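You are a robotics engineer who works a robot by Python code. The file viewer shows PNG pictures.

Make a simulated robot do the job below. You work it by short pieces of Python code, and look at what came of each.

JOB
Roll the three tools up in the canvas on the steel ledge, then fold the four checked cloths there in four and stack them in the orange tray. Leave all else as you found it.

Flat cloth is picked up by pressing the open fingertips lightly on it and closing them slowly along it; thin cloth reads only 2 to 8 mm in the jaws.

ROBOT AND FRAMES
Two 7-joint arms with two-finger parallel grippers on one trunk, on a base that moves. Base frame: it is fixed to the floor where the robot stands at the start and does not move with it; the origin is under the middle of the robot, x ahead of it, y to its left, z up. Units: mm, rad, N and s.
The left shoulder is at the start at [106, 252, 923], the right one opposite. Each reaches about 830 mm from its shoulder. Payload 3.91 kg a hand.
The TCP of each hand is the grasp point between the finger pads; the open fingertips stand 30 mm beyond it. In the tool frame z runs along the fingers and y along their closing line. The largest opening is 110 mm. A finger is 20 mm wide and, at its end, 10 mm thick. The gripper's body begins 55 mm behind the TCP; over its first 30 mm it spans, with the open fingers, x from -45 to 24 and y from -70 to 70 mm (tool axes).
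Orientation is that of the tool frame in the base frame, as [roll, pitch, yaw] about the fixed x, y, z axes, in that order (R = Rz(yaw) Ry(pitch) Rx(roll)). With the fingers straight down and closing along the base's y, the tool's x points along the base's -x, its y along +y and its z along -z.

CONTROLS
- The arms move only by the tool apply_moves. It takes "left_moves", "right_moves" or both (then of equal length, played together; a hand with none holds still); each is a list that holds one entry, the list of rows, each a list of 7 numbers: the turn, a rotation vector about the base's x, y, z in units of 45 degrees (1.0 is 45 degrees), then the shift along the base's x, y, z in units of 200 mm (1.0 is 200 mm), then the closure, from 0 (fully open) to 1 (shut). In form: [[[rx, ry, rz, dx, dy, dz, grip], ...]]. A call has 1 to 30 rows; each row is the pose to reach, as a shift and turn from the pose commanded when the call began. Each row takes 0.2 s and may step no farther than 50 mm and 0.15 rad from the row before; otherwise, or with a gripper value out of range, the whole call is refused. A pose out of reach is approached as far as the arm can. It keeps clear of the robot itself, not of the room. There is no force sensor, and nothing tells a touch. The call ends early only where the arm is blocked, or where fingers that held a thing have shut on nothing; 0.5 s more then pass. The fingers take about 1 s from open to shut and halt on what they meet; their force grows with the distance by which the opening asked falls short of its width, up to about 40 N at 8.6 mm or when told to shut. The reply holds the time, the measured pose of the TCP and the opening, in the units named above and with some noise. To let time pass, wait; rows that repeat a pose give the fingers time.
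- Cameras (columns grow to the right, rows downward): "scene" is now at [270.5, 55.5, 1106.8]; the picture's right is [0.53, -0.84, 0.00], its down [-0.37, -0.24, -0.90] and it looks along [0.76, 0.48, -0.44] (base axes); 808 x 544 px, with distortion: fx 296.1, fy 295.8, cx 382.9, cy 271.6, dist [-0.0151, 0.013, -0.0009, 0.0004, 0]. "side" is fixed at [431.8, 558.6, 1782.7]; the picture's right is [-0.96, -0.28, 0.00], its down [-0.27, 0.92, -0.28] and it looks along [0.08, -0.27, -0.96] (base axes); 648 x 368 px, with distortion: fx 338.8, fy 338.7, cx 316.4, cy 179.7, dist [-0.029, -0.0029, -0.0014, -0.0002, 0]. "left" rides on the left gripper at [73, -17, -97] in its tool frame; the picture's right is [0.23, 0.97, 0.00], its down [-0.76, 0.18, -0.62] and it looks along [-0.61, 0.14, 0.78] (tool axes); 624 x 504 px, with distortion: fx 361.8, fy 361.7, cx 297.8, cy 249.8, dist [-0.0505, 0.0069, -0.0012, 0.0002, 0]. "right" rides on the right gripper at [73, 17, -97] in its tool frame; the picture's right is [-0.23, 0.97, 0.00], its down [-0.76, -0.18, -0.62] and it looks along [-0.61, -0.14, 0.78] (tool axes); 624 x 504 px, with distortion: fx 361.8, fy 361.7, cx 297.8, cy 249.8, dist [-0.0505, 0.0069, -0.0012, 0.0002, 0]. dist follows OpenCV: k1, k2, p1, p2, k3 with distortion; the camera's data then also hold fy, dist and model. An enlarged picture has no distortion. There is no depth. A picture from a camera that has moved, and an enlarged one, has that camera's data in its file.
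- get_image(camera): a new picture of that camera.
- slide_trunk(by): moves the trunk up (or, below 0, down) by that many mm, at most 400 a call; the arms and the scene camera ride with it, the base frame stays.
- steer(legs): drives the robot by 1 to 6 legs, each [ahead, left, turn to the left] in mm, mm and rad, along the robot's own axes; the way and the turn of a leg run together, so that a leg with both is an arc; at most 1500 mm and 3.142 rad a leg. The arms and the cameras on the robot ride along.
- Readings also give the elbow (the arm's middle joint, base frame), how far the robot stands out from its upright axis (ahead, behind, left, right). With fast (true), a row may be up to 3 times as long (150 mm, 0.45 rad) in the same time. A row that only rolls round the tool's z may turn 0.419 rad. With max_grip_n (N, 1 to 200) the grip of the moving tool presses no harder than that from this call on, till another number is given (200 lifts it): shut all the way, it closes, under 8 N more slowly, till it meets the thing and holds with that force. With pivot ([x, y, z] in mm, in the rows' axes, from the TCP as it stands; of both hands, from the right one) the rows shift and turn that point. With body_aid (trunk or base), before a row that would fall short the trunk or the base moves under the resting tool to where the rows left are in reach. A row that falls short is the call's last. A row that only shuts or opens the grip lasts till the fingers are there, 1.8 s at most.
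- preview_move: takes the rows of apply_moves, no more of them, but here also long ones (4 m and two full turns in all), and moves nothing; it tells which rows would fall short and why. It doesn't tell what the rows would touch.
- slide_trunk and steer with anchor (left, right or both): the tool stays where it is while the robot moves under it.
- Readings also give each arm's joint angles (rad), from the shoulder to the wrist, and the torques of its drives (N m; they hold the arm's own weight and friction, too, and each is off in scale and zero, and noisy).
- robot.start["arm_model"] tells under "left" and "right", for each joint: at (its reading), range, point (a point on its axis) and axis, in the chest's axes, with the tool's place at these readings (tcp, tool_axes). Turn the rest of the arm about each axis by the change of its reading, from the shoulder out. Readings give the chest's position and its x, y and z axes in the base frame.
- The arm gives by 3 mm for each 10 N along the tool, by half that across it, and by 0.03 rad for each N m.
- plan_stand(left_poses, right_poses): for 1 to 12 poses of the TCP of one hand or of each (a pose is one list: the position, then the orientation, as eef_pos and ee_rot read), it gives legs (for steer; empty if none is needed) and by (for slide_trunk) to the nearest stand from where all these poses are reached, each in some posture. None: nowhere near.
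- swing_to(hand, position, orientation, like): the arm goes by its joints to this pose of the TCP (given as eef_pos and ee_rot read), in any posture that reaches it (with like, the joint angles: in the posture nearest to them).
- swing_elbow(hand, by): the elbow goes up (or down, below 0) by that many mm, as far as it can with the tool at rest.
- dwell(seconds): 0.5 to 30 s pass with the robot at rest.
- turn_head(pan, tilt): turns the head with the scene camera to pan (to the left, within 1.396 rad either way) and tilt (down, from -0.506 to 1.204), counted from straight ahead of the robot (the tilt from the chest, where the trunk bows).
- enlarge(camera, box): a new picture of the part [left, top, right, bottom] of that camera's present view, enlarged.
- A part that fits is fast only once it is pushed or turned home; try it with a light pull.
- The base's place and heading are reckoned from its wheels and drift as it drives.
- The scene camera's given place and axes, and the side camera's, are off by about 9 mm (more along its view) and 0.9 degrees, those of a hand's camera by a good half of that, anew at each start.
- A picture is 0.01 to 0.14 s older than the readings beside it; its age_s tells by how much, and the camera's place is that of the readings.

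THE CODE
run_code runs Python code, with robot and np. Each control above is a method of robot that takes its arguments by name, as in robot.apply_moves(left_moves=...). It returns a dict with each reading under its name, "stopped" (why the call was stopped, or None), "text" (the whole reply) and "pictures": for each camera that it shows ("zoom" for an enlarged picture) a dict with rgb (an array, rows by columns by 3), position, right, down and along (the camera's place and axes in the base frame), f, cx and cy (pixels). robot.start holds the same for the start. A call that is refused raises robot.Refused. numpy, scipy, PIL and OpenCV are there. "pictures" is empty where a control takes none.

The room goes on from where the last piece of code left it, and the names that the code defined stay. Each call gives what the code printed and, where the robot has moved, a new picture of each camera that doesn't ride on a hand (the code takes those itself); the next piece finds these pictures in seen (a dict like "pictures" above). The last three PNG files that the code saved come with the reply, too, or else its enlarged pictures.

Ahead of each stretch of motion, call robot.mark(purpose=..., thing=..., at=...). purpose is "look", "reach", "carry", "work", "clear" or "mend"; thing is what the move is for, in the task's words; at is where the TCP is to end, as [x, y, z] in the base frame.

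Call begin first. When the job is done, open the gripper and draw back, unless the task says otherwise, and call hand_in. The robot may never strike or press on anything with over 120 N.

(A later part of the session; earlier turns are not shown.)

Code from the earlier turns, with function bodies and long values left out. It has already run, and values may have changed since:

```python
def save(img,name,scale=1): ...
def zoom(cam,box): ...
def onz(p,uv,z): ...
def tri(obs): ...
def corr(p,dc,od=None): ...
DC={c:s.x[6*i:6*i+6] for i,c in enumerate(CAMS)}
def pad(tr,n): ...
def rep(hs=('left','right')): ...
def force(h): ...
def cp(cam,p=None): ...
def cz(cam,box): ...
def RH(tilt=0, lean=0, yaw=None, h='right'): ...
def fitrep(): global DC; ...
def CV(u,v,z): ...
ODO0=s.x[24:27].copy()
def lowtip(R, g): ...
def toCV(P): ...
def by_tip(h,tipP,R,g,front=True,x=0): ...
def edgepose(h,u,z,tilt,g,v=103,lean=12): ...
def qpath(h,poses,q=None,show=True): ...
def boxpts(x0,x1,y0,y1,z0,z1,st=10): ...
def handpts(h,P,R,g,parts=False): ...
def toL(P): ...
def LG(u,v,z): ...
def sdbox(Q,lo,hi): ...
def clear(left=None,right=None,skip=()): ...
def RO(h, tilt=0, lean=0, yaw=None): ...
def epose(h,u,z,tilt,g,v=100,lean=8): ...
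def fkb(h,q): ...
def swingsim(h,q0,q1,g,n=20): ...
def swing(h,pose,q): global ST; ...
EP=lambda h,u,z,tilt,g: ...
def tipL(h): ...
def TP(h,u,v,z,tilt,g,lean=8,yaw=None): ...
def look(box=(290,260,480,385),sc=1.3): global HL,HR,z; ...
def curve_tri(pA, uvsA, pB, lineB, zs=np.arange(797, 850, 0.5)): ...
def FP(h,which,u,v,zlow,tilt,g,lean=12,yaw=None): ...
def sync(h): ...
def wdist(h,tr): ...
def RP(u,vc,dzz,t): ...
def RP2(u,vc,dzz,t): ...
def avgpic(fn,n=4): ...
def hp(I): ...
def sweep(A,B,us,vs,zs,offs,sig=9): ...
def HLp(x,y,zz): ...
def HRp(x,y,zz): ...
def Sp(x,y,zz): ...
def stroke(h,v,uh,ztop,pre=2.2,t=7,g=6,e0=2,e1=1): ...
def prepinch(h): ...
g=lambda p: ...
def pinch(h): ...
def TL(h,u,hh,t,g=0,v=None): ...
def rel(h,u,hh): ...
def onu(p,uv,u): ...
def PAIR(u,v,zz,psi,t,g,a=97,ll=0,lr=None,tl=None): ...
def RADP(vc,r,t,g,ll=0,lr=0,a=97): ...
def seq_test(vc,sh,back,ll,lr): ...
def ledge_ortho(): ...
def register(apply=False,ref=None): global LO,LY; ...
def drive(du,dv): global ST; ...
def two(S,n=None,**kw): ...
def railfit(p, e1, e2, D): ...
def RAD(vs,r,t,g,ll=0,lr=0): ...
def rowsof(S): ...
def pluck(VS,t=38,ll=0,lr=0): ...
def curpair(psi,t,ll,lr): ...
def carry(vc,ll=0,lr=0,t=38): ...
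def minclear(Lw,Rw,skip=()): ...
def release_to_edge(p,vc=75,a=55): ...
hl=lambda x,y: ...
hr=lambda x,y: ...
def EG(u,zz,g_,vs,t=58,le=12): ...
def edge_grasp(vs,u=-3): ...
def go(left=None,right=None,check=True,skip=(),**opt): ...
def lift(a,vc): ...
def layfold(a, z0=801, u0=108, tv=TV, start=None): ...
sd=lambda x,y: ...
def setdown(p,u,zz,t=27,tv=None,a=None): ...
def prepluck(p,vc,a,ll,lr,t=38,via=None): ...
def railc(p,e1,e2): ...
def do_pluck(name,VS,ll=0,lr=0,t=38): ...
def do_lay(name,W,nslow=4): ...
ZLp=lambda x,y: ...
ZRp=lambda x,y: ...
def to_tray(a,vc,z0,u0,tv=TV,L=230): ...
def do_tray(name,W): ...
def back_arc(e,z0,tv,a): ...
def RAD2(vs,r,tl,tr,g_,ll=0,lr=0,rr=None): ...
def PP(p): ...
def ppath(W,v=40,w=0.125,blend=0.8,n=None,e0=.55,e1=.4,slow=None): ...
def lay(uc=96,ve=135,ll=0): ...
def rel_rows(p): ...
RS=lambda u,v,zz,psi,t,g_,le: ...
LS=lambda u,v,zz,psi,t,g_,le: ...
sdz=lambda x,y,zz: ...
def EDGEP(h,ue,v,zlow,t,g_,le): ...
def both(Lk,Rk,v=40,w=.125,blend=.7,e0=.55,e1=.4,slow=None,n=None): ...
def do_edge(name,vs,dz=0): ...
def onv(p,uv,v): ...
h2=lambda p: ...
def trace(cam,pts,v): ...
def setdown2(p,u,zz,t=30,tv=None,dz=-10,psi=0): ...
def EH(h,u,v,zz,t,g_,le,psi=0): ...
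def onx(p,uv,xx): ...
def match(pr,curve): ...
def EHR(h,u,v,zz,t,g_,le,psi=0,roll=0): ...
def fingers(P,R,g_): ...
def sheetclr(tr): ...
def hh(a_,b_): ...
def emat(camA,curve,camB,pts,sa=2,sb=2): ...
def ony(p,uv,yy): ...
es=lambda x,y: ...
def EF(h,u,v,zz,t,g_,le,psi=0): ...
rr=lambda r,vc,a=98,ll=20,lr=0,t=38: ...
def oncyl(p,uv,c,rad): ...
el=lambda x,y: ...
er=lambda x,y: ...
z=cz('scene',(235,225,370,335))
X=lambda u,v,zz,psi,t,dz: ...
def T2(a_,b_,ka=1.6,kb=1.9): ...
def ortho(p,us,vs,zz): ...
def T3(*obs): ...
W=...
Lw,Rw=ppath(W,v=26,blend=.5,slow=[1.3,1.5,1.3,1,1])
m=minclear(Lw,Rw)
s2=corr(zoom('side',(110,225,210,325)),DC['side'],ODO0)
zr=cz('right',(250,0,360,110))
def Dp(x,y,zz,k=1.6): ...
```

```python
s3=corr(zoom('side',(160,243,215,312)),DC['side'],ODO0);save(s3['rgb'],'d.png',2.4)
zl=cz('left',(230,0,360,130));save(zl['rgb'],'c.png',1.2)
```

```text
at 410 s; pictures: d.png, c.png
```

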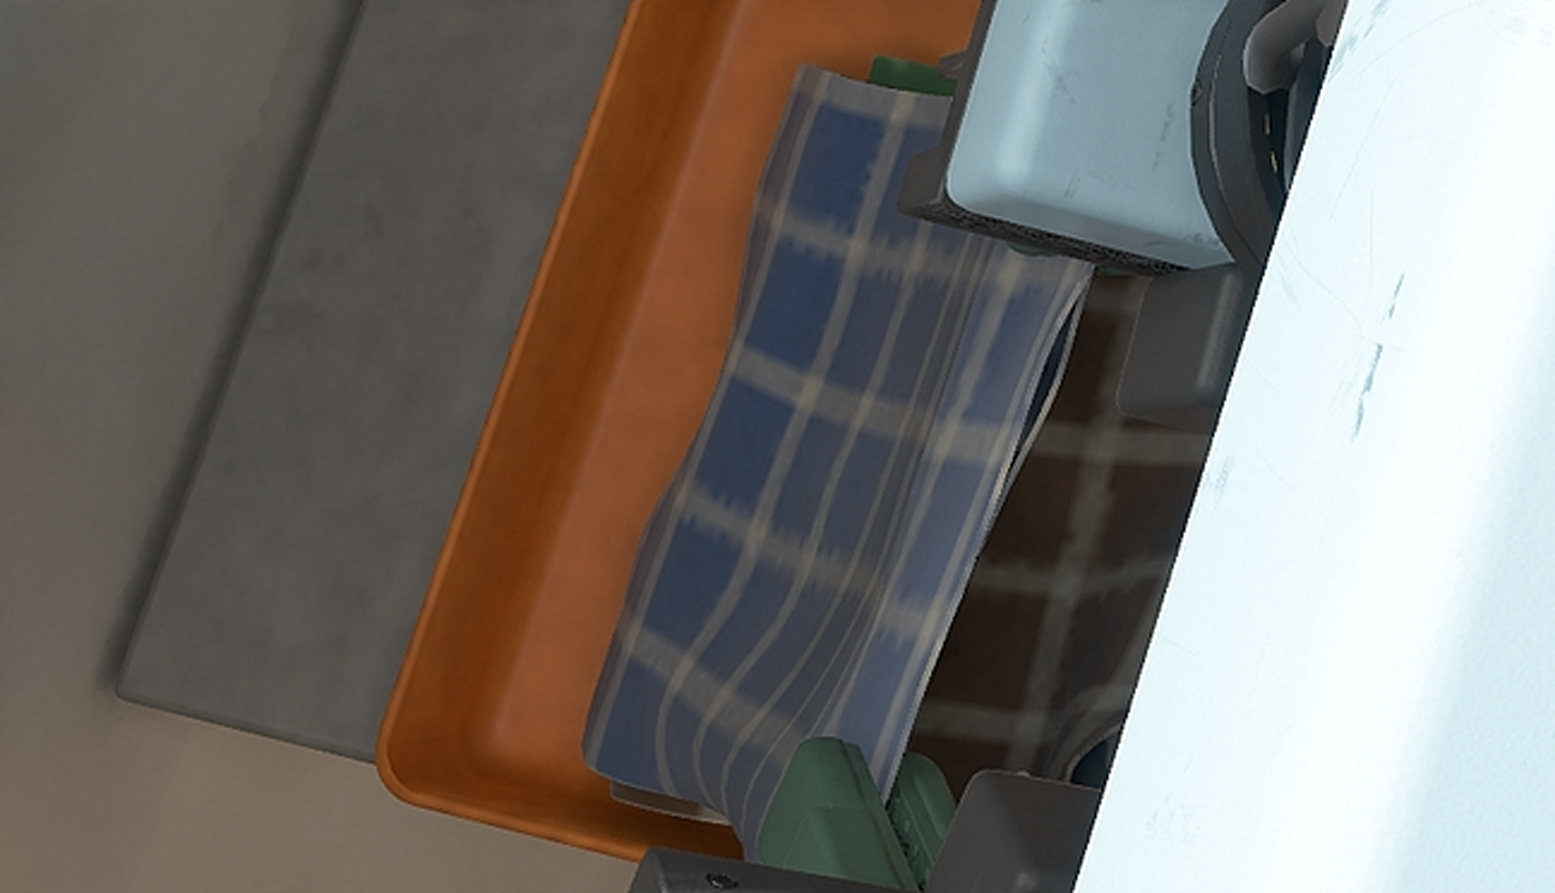

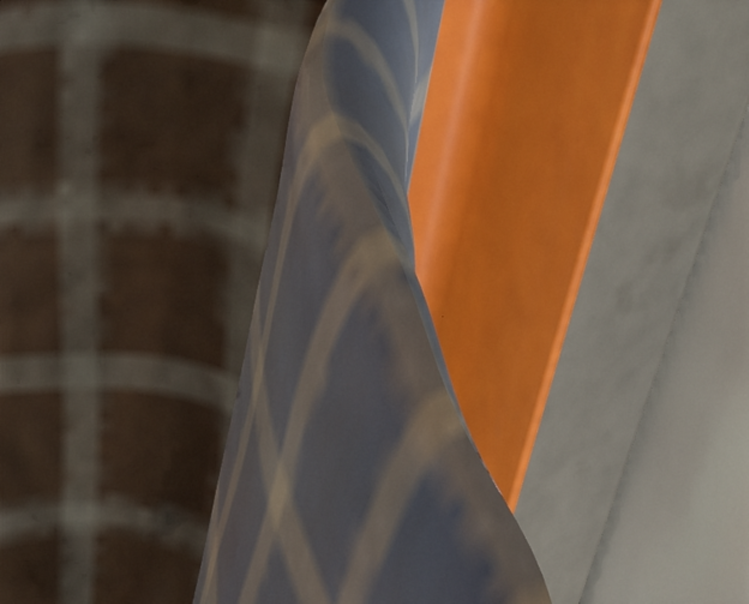

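```python
W=[W[-1],X(102,285,985,-2,31,-9),X(72,284,948,-1,23,-14)]
Lw,Rw=ppath(W,v=26,blend=.5,e0=.6);print(len(Lw),wdist('left',Lw));m=minclear(Lw,Rw)
robot.mark(purpose='work',thing='blue checked cloth, laid on the stack from the far side',at=[float(x) for x in Rw[-1][0]])
if m>8: r=go(Lw,Rw,check=False)
look((280,190,430,350))
s2=corr(zoom('side',(160,238,225,312)),DC['side'],ODO0);save(s2['rgb'],'d.png',1.6)
```

```text
4 [297. 291. 290. 289.]
clearance: {'hh': (43.2, 0)}
PREVIEW every row is in reach
t=411.5 left pos [592.9 677.9 981.6] err [-0.81 -0.39 -0.41] rot err [-0.1 -0.1 -0. ] gap 2.6 q [ 2.1   0.76 -1.87  2.4   1.07 -1.19  0.14] elbow [489.7, 1014.1, 1219.9] F [ 3.8  3.  26.4]
t=411.5 right pos [598.8 564.3 968.5] err [-0.46  0.35  0.49] rot err [ 0.2  0.1 -0.3] gap 2.6 q [ 1.61  0.34 -1.43  2.18  0.89 -1.63  0.13] elbow [581.0, 220.9, 1086.1] F [ 6.9 -0.4 29.1]
at 412 s; pictures: scene, side, a.png, b.png, d.png
```

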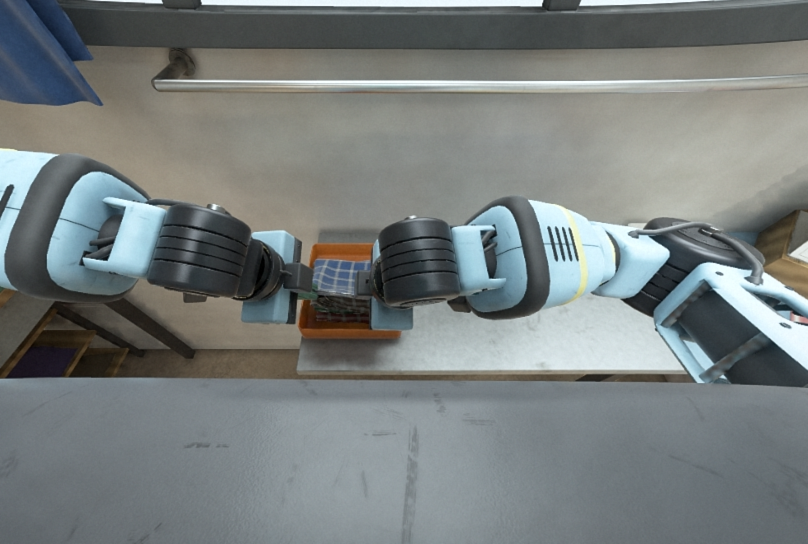

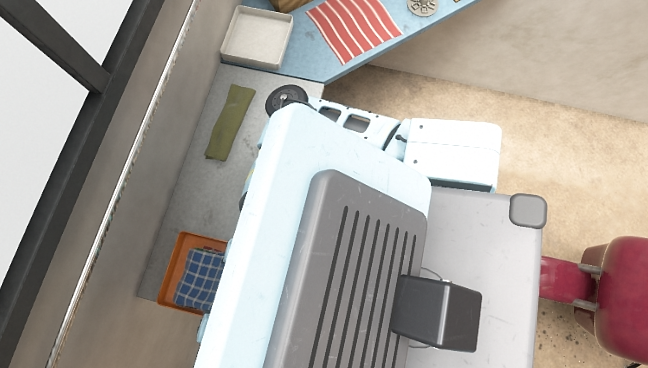

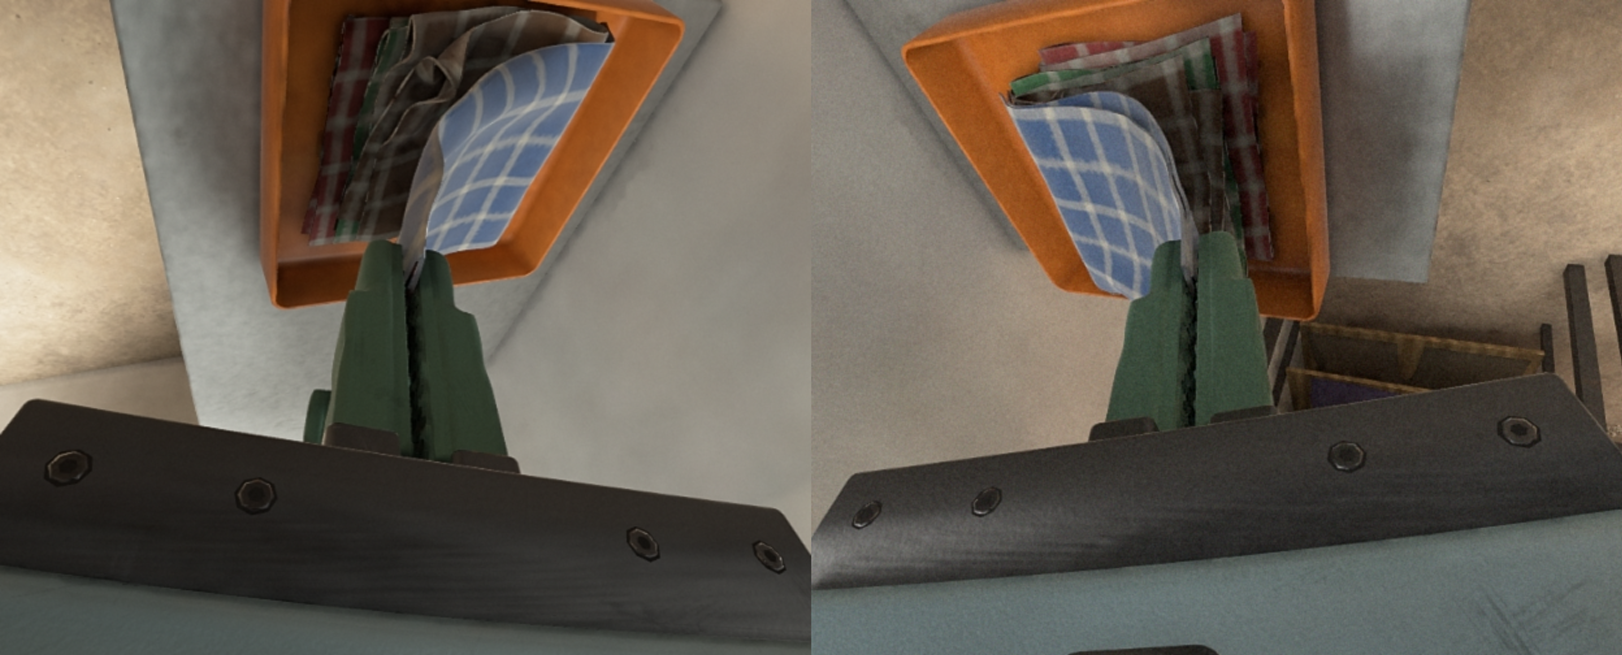

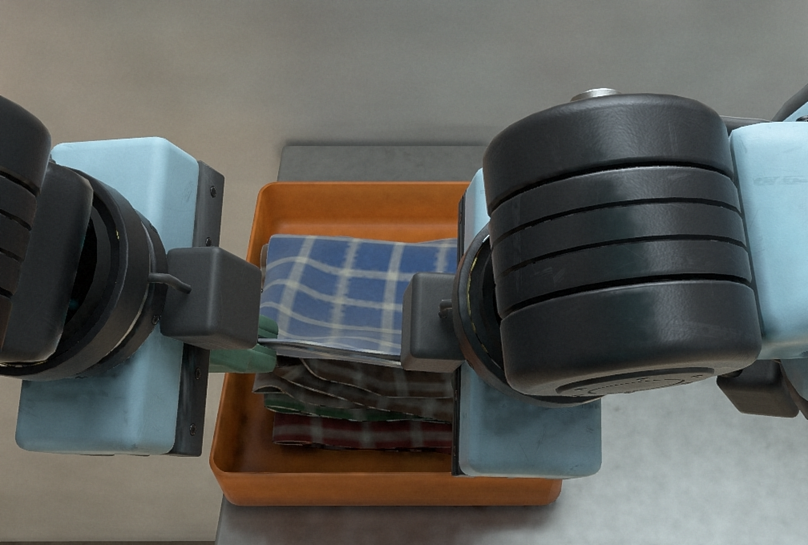

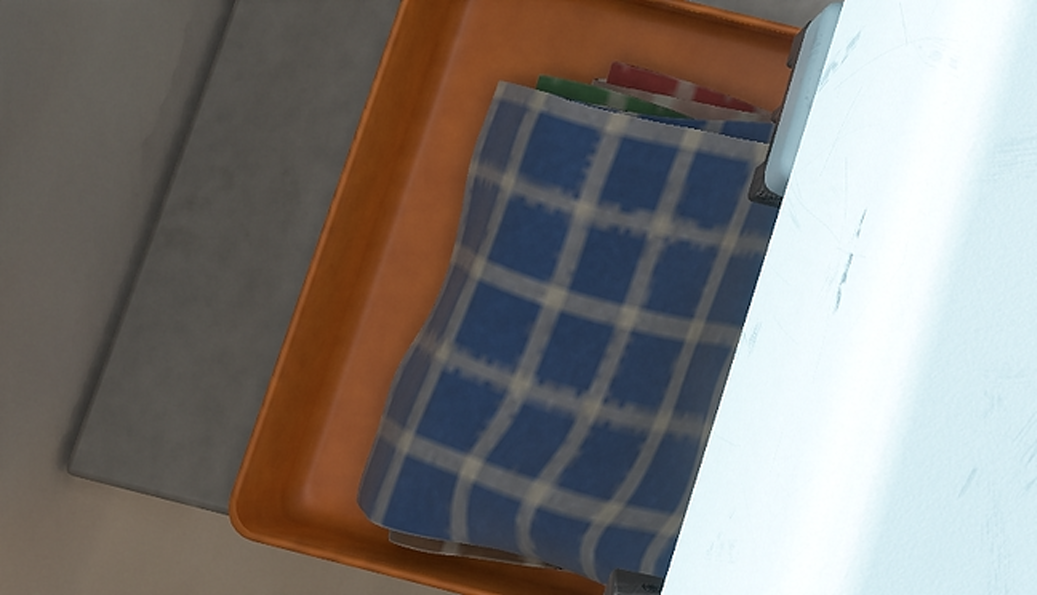

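```python
for p_,zz in [((537,102),843),((510,185),843),((478,268),845),((440,352),848),((400,440),855),((612,130),842),((585,208),842),((553,298),843),((520,388),848),((472,468),858),((688,143),845),((660,228),845),((625,315),848),((592,405),855)]: print(p_,Dp(*p_,zz))
zr=cz('right',(130,40,340,240));save(zr['rgb'],'c.png',2)
zl=cz('left',(280,0,490,200));save(zl['rgb'],'a.png',2)
```

```text
(537, 102) [227. 231. 843.]
(510, 185) [227. 259. 843.]
(478, 268) [228. 287. 845.]
(440, 352) [230. 316. 848.]
(400, 440) [231. 344. 855.]
(612, 130) [199. 234. 842.]
(585, 208) [200. 261. 842.]
(553, 298) [201. 291. 843.]
(520, 388) [200. 321. 848.]
(472, 468) [204. 347. 858.]
(688, 143) [171. 232. 845.]
(660, 228) [172. 261. 845.]
(625, 315) [174. 291. 848.]
(592, 405) [173. 320. 855.]
at 412 s; pictures: c.png, a.png
```

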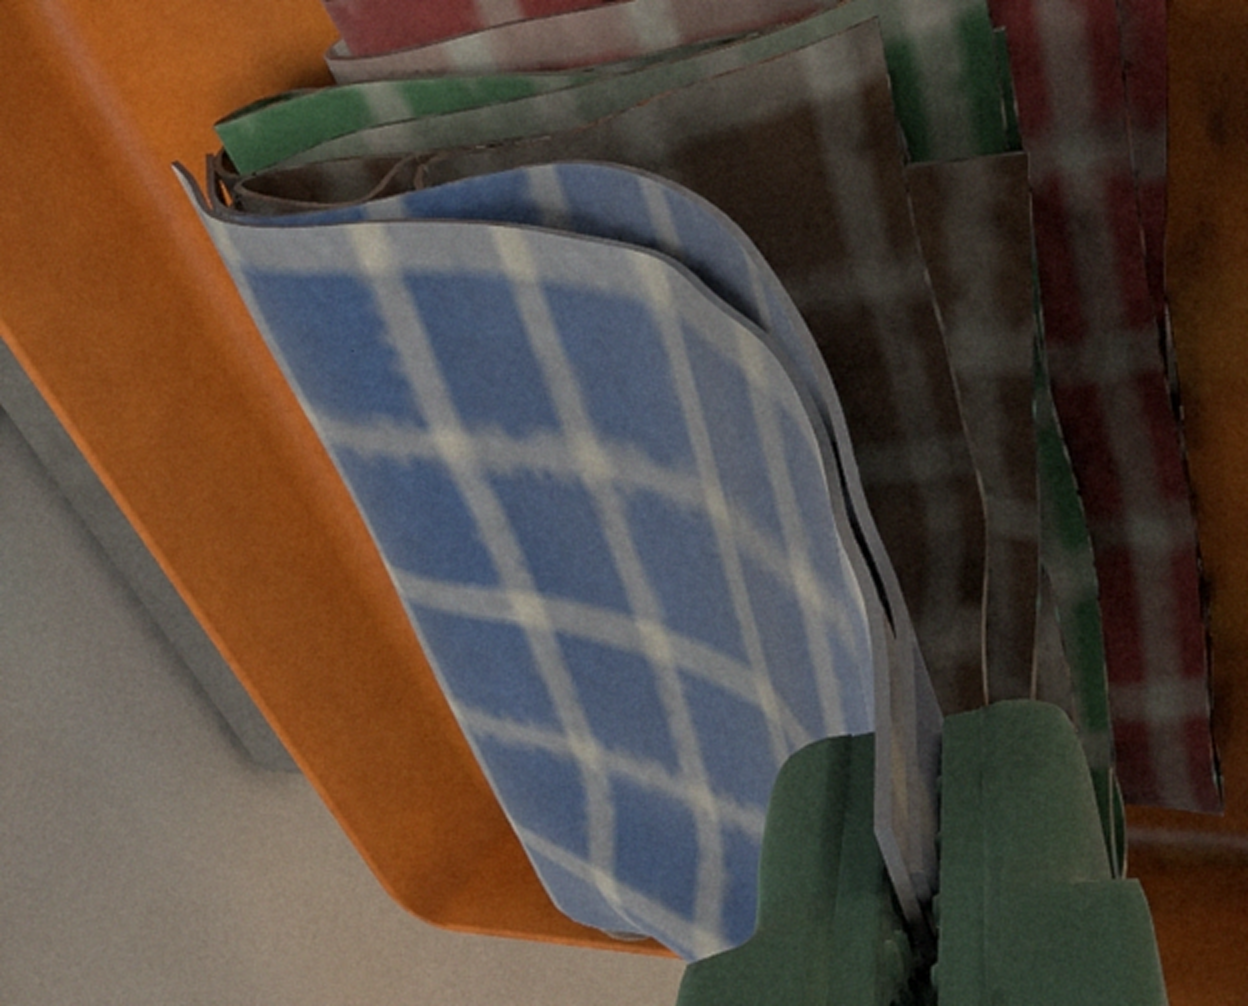

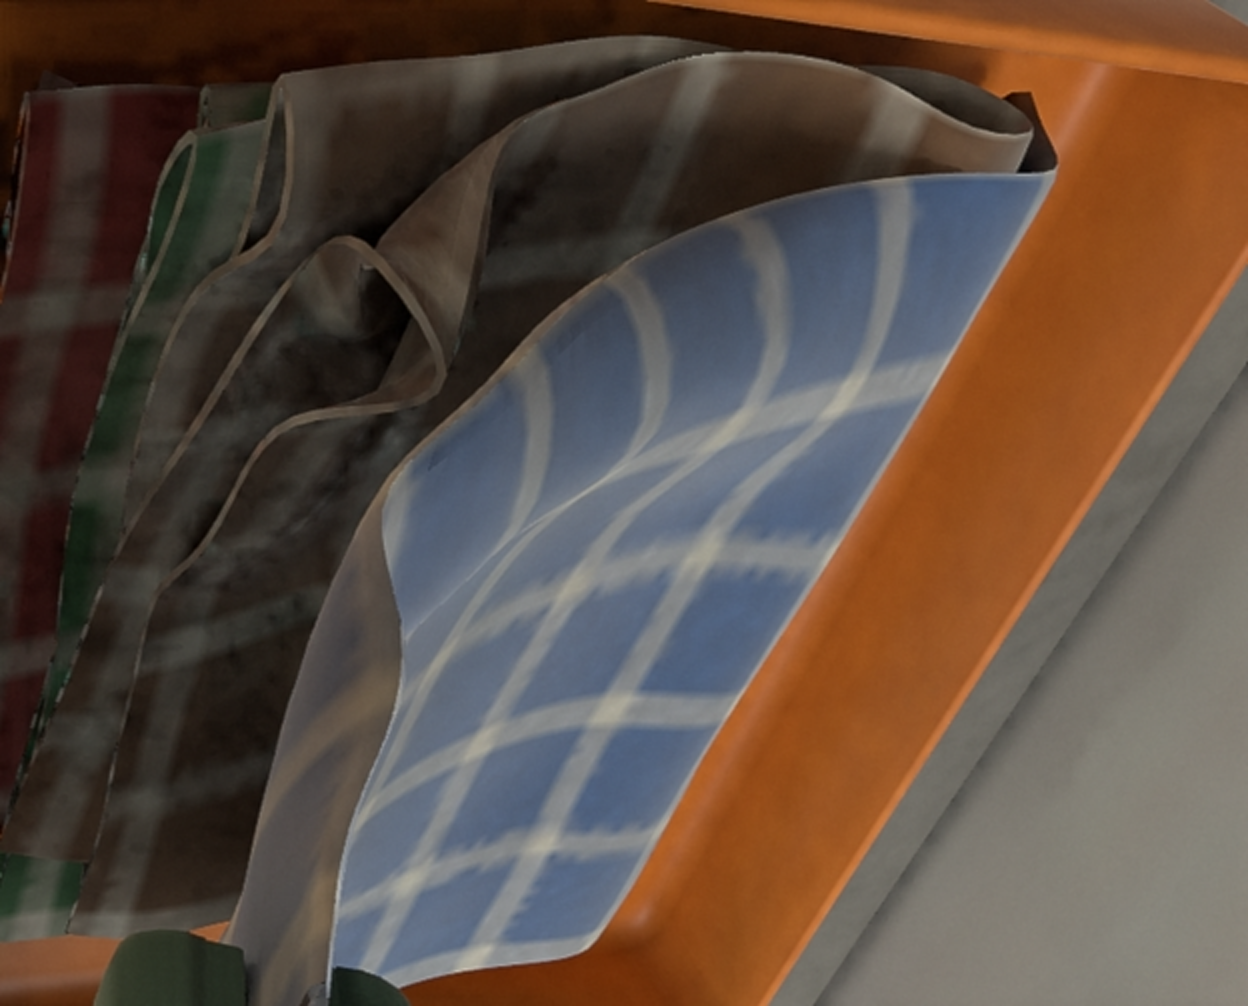

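```python
W=[W[-1],X(53,284,932,-1,18,-19),X(35,284,908,0,12,-24)]
Lw,Rw=ppath(W,v=20,blend=.5,e0=.6);print(len(Lw),wdist('left',Lw));m=minclear(Lw,Rw)
robot.mark(purpose='work',thing='blue checked cloth, laid on the stack from the far side',at=[float(x) for x in Rw[-1][0]])
if m>8: r=go(Lw,Rw,check=False)
look((280,190,430,350))
s2=corr(zoom('side',(160,238,225,312)),DC['side'],ODO0);save(s2['rgb'],'d.png',1.6)
```

```text
4 [289. 290. 293. 294.]
clearance: {'hh': (45.3, 0)}
PREVIEW every row is in reach
t=412.9 left pos [561.5 675.7 948. ] err [ 0.34 -0.25 -0.7 ] rot err [-0.4 -0.2  0. ] gap 2.6 q [ 2.03  0.76 -1.89  2.38  1.18 -1.16  0.13] elbow [492.9, 1013.1, 1200.9] F [ 2.3  6.5 28.2]
t=412.9 right pos [568.6 563.4 925.8] err [-0.1   1.68  1.1 ] rot err [ 0.2 -0.  -0.2] gap 2.6 q [ 1.51  0.35 -1.44  2.14  0.98 -1.58  0.11] elbow [568.8, 219.1, 1058.1] F [ 6.9 -7.6 28. ]
at 413 s; pictures: scene, side, a.png, b.png, d.png
```

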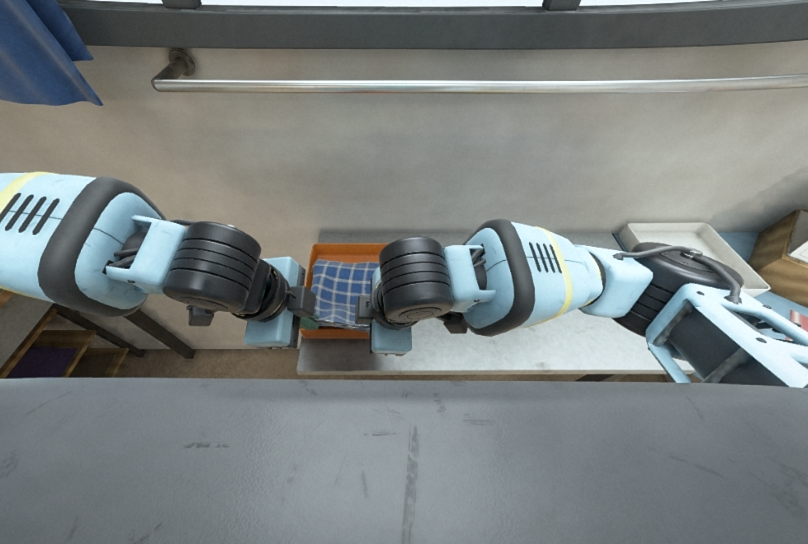

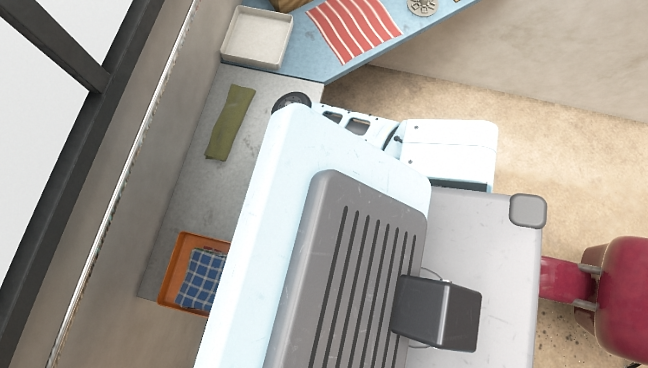

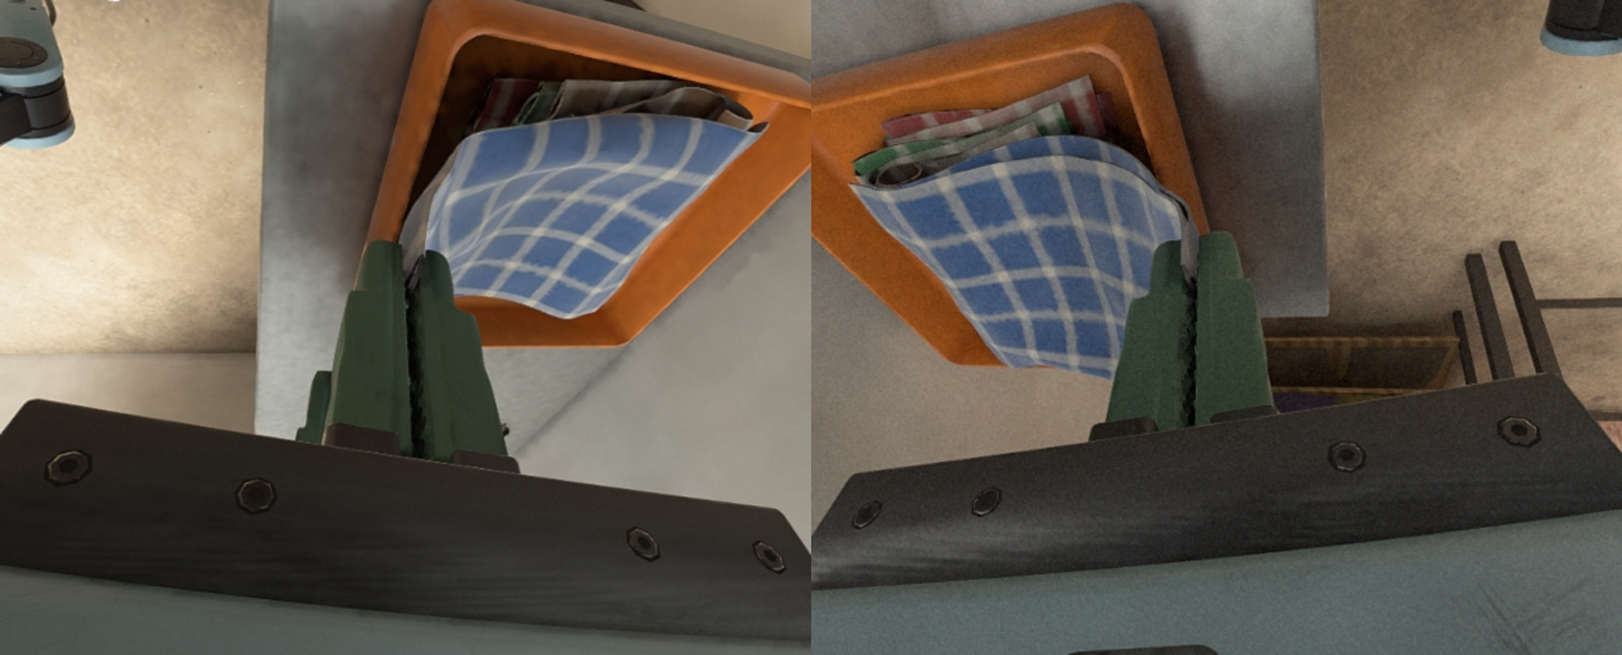

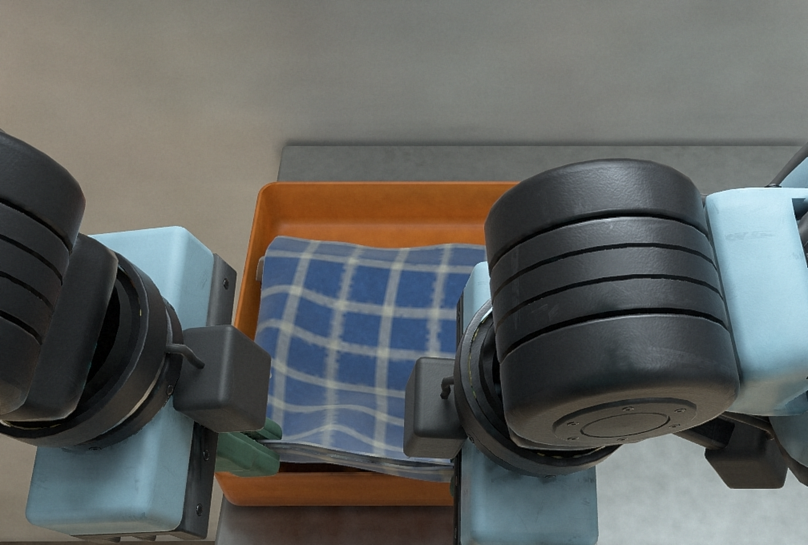

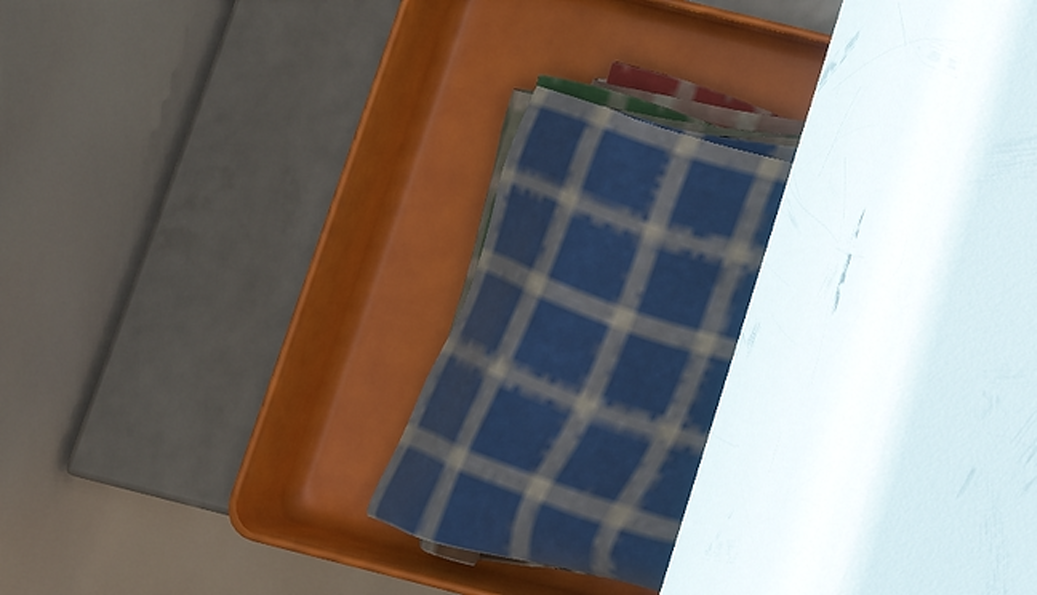

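```python
for p_,zz in [((535,87),840),((478,268),838),((370,515),850),((603,117),845),((535,283),845),((428,540),858),((688,145),838),((622,318),840),((770,165),832),((422,548),837),((515,90),820)]: print(p_,Dp(*p_,zz))
zr=cz('right',(20,40,300,230));save(zr['rgb'],'c.png',2.2)
zl=cz('left',(330,30,610,200));save(zl['rgb'],'a.png',2.2)
```

```text
(535, 87) [230. 226. 840.]
(478, 268) [230. 288. 838.]
(370, 515) [235. 369. 850.]
(603, 117) [202. 230. 845.]
(535, 283) [207. 288. 845.]
(428, 540) [211. 371. 858.]
(688, 145) [173. 233. 838.]
(622, 318) [177. 292. 840.]
(770, 165) [145. 233. 832.]
(422, 548) [219. 377. 837.]
(515, 90) [244. 228. 820.]
at 413 s; pictures: c.png, a.png
```

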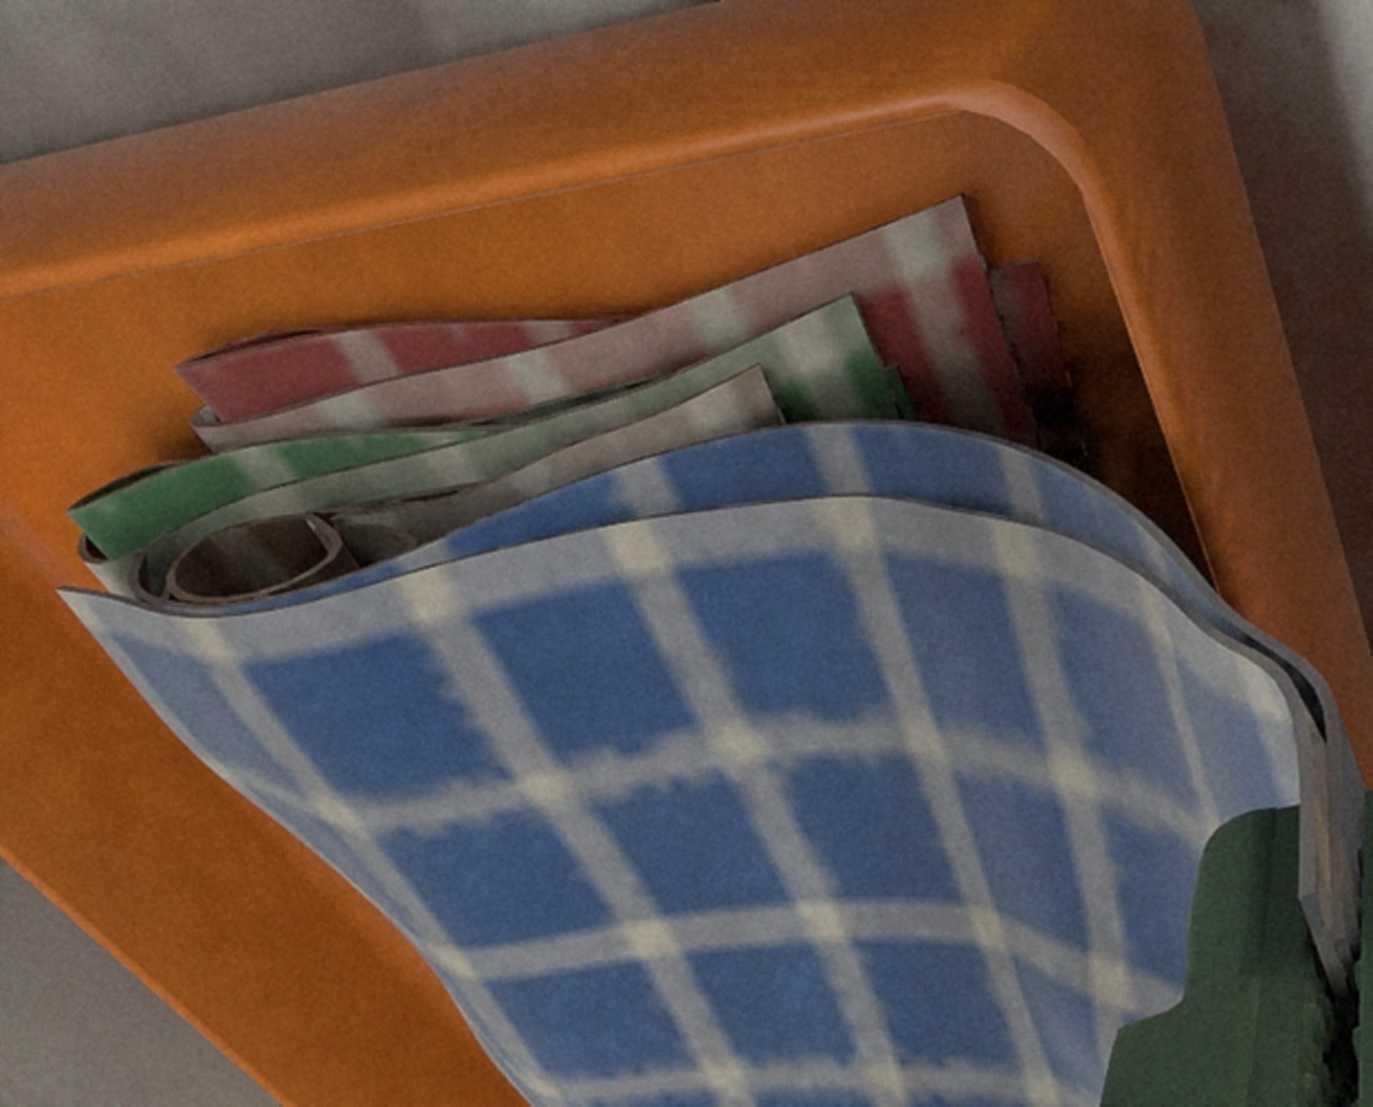

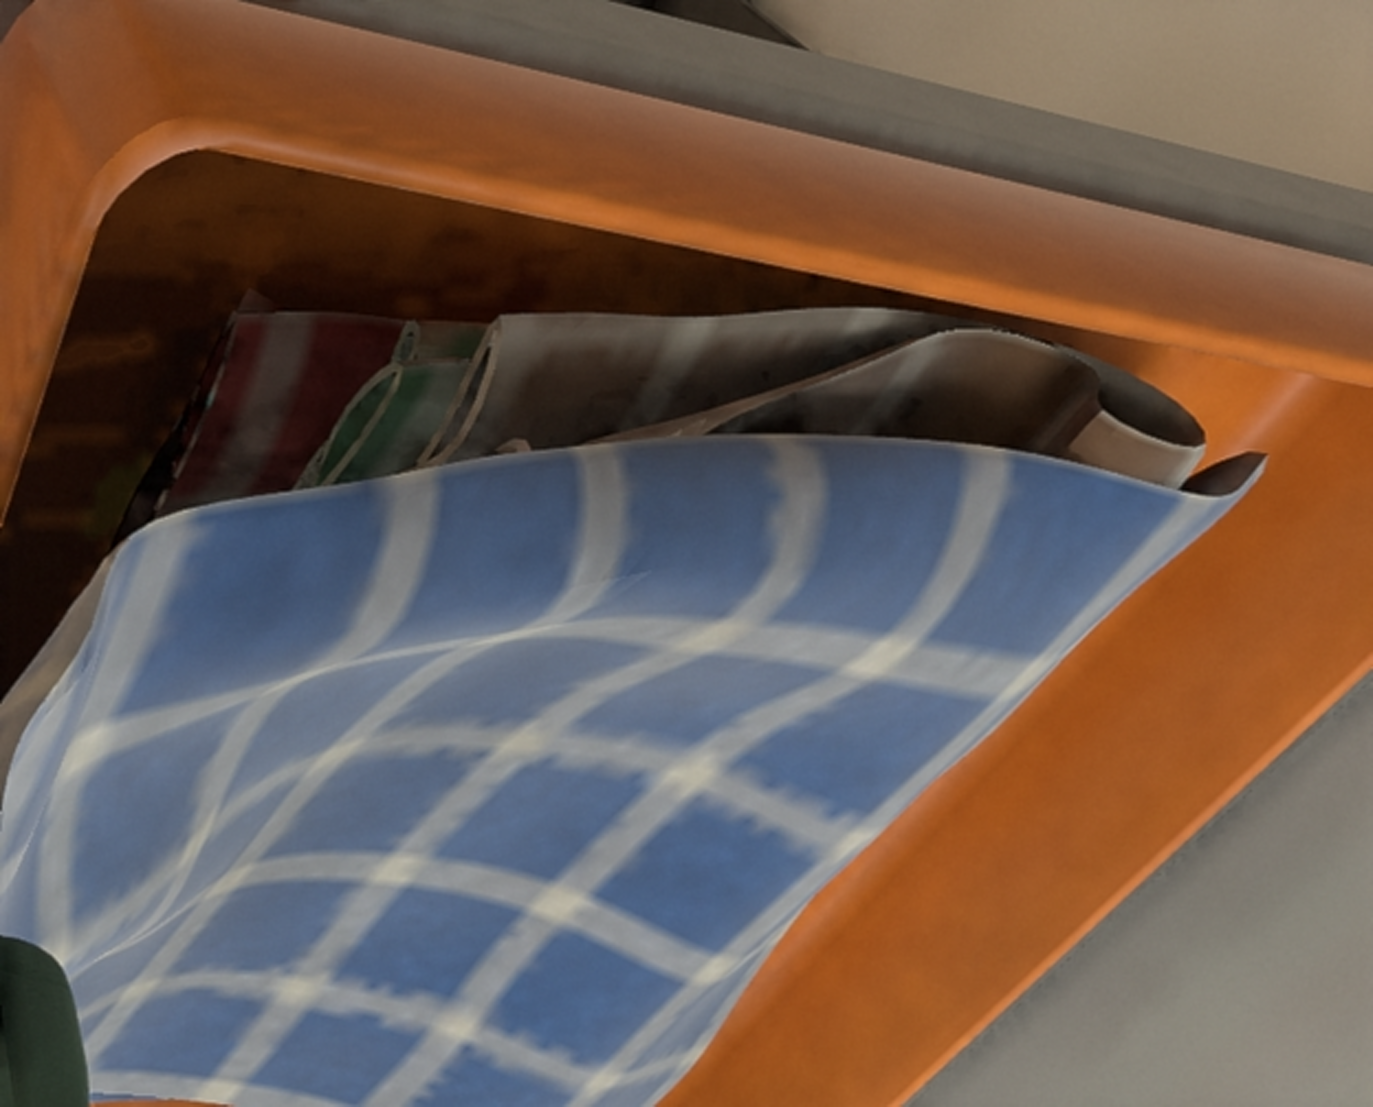

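```python
ZL=lambda x,y:(zl,(x/2.2,y/2.2));ZR=lambda x,y:(zr,(x/2.2,y/2.2))
for n,b_,l_ in [('A1',(311,243),(1015,690)),('A2',(295,290),(878,660)),('A3',(284,332),(720,640)),('A4',(277,372),(560,622)),('B2',(342,300),(692,775)),('B3',(334,343),(522,743)),('B4',(330,383),(355,745))]:
    print(n,*T3((z,b_),ZL(*l_)))
for n,b_,r_ in [('D1',(443,264),(340,815)),('D2',(437,314),(545,790)),('D3',(433,355),(738,750)),('C2',(388,311),(655,938)),('C3',(383,353),(830,918)),('C4',(381,391),(985,928))]:
    print(n,*T3((z,b_),ZR(*r_)))
print('right edge');
for p_ in [(62,588),(200,620),(425,580),(625,522),(842,497),(1010,520),(1145,585),(1250,660)]: print(p_,onv(zr,(p_[0]/2.2,p_[1]/2.2),224).round(0),onv(zr,(p_[0]/2.2,p_[1]/2.2),215).round(0))
print('left edge');
for p_ in [(1265,455),(1200,497),(990,450),(795,437),(600,447),(412,475),(170,515)]: print(p_,onv(zl,(p_[0]/2.2,p_[1]/2.2),366).round(0))
print(tipL('left'),tipL('right'))
```

```text
A1 [219. 336. 846.] [3.6 3.6]
A2 [179. 342. 854.] [0.6 0.6]
A3 [147. 345. 859.] [1.1 1.1]
A4 [120. 346. 861.] [2.9 2.9]
B2 [179. 314. 843.] [1.6 1.6]
B3 [147. 317. 843.] [1.1 1.1]
B4 [118. 316. 846.] [0.1 0.1]
D1 [201. 254. 849.] [2.3 2.3]
D2 [167. 255. 846.] [0.6 0.6]
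D3 [141. 257. 838.] [1.1 1.1]
C2 [170. 286. 844.] [0.9 0.9]
C3 [142. 287. 841.] [0.8 0.8]
C4 [113. 286. 845.] [0.2 0.2]
right edge
(62, 588) [231. 224. 833.] [208. 215. 850.]
(200, 620) [197. 224. 845.] [177. 215. 861.]
(425, 580) [163. 224. 843.] [147. 215. 858.]
(625, 522) [137. 224. 835.] [123. 215. 852.]
(842, 497) [107. 224. 836.] [ 96. 215. 852.]
(1010, 520) [ 82. 224. 846.] [ 74. 215. 861.]
(1145, 585) [ 62. 224. 861.] [ 56. 215. 874.]
(1250, 660) [ 48. 224. 875.] [ 43. 215. 887.]
left edge
(1265, 455) [241. 366. 830.]
(1200, 497) [214. 366. 847.]
(990, 450) [181. 366. 845.]
(795, 437) [147. 366. 851.]
(600, 447) [115. 366. 862.]
(412, 475) [ 87. 366. 874.]
(170, 515) [ 57. 366. 888.]
[ 35. 335. 920.] [ 35. 233. 896.]
at 413 s; pictures: none, as the robot has not moved
```

```python
Wn=[W[-1],X(80,287,927,-1,7,-24),X(120,291,931,-3,3,-22),X(153,294,922,-3,0,-18),X(176,296,907,-3,-2,-13)]
Lw,Rw=ppath(Wn,v=30,blend=.6);print(len(Lw),wdist('left',Lw),wdist('right',Rw));m=minclear(Lw,Rw)
def railgap(tr): return [int(np.linalg.norm(toL(P_-190*R_[:,2])[0][[0,2]]-[272,1177])-10-68) for P_,R_,g_ in tr]
print(railgap(Lw),railgap(Rw))
robot.mark(purpose='work',thing='blue checked cloth, second fold',at=[float(x) for x in Rw[-1][0]])
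if m>8 and min(railgap(Lw)+railgap(Rw))>15: r=go(Lw,Rw,check=False);W=Wn
look((280,190,430,350))
s2=corr(zoom('side',(160,238,225,312)),DC['side'],ODO0);save(s2['rgb'],'d.png',1.6)
```

```text
7 [310. 342. 375. 410. 444. 469. 481.] [373. 399. 427. 457. 488. 511. 523.]
clearance: {'hh': (44.4, 6)}
[187, 150, 113, 77, 45, 25, 18] [192, 157, 123, 91, 60, 41, 33]
PREVIEW every row is in reach
t=414.7 left pos [711.1 697.6 942.9] err [-0.07 -0.15  0.07] rot err [ 0.  -0.3  0.1] gap 2.6 q [ 1.99  0.6  -1.82  1.65  1.75 -1.19 -0.61] elbow [525.0, 970.1, 1196.0] F [ 1.4  6.2 30.6]
t=414.7 right pos [712.4 584.4 929.3] err [-0.32  1.12 -0.53] rot err [ 0.2  0.3 -0. ] gap 2.6 q [ 1.59  0.2  -1.29  1.43  1.31 -1.53 -0.37] elbow [585.8, 269.0, 1080.8] F [ 6.4 -2.7 32.3]
at 415 s; pictures: scene, side, a.png, b.png, d.png
```

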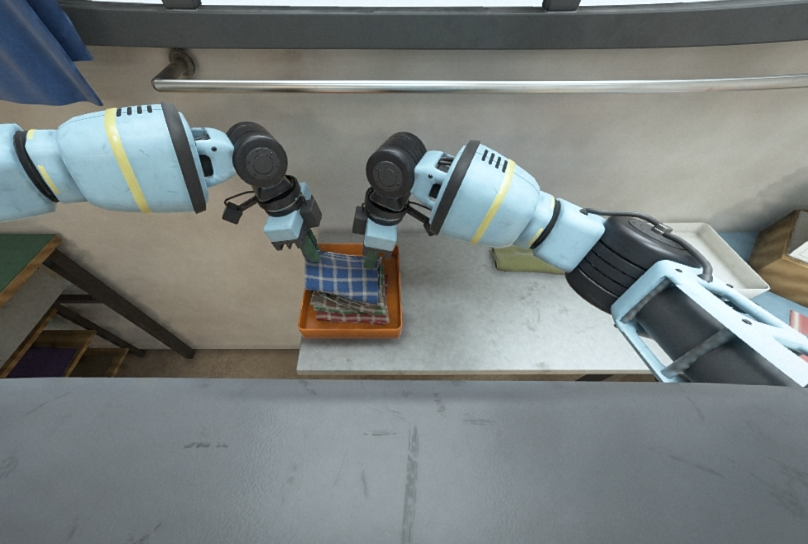

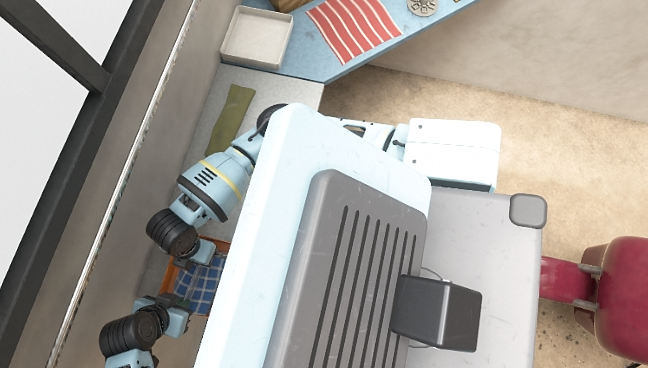

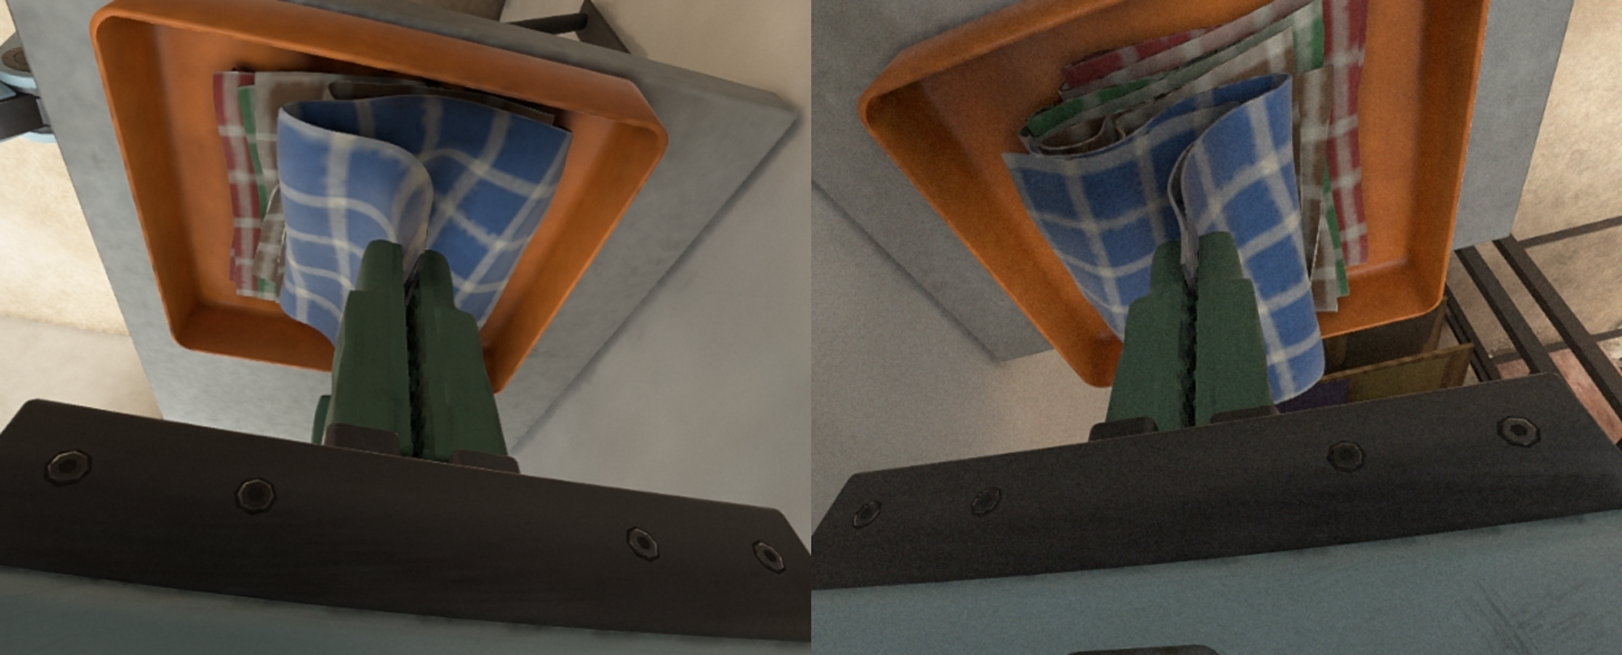

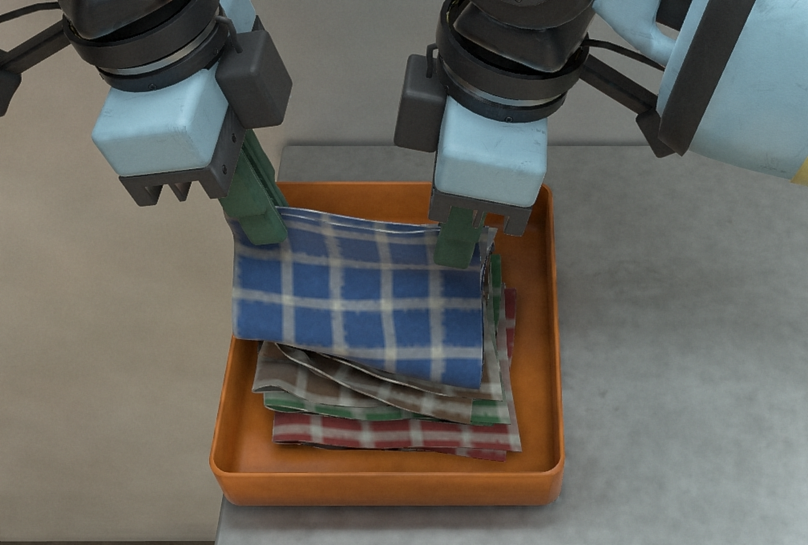

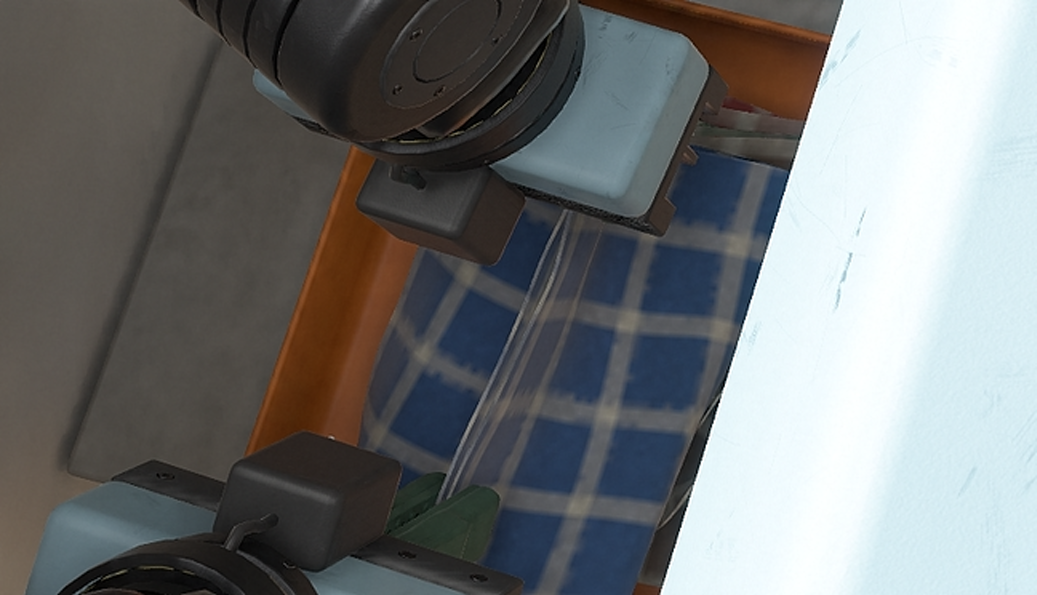

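```python
zr=cz('right',(130,30,400,230));save(zr['rgb'],'c.png',2.2)
zl=cz('left',(190,30,460,230));save(zl['rgb'],'a.png',2.2)
z2=cz('scene',(295,240,395,325));save(z2['rgb'],'d.png',1.6)
```

```text
at 415 s; pictures: c.png, a.png, d.png
```

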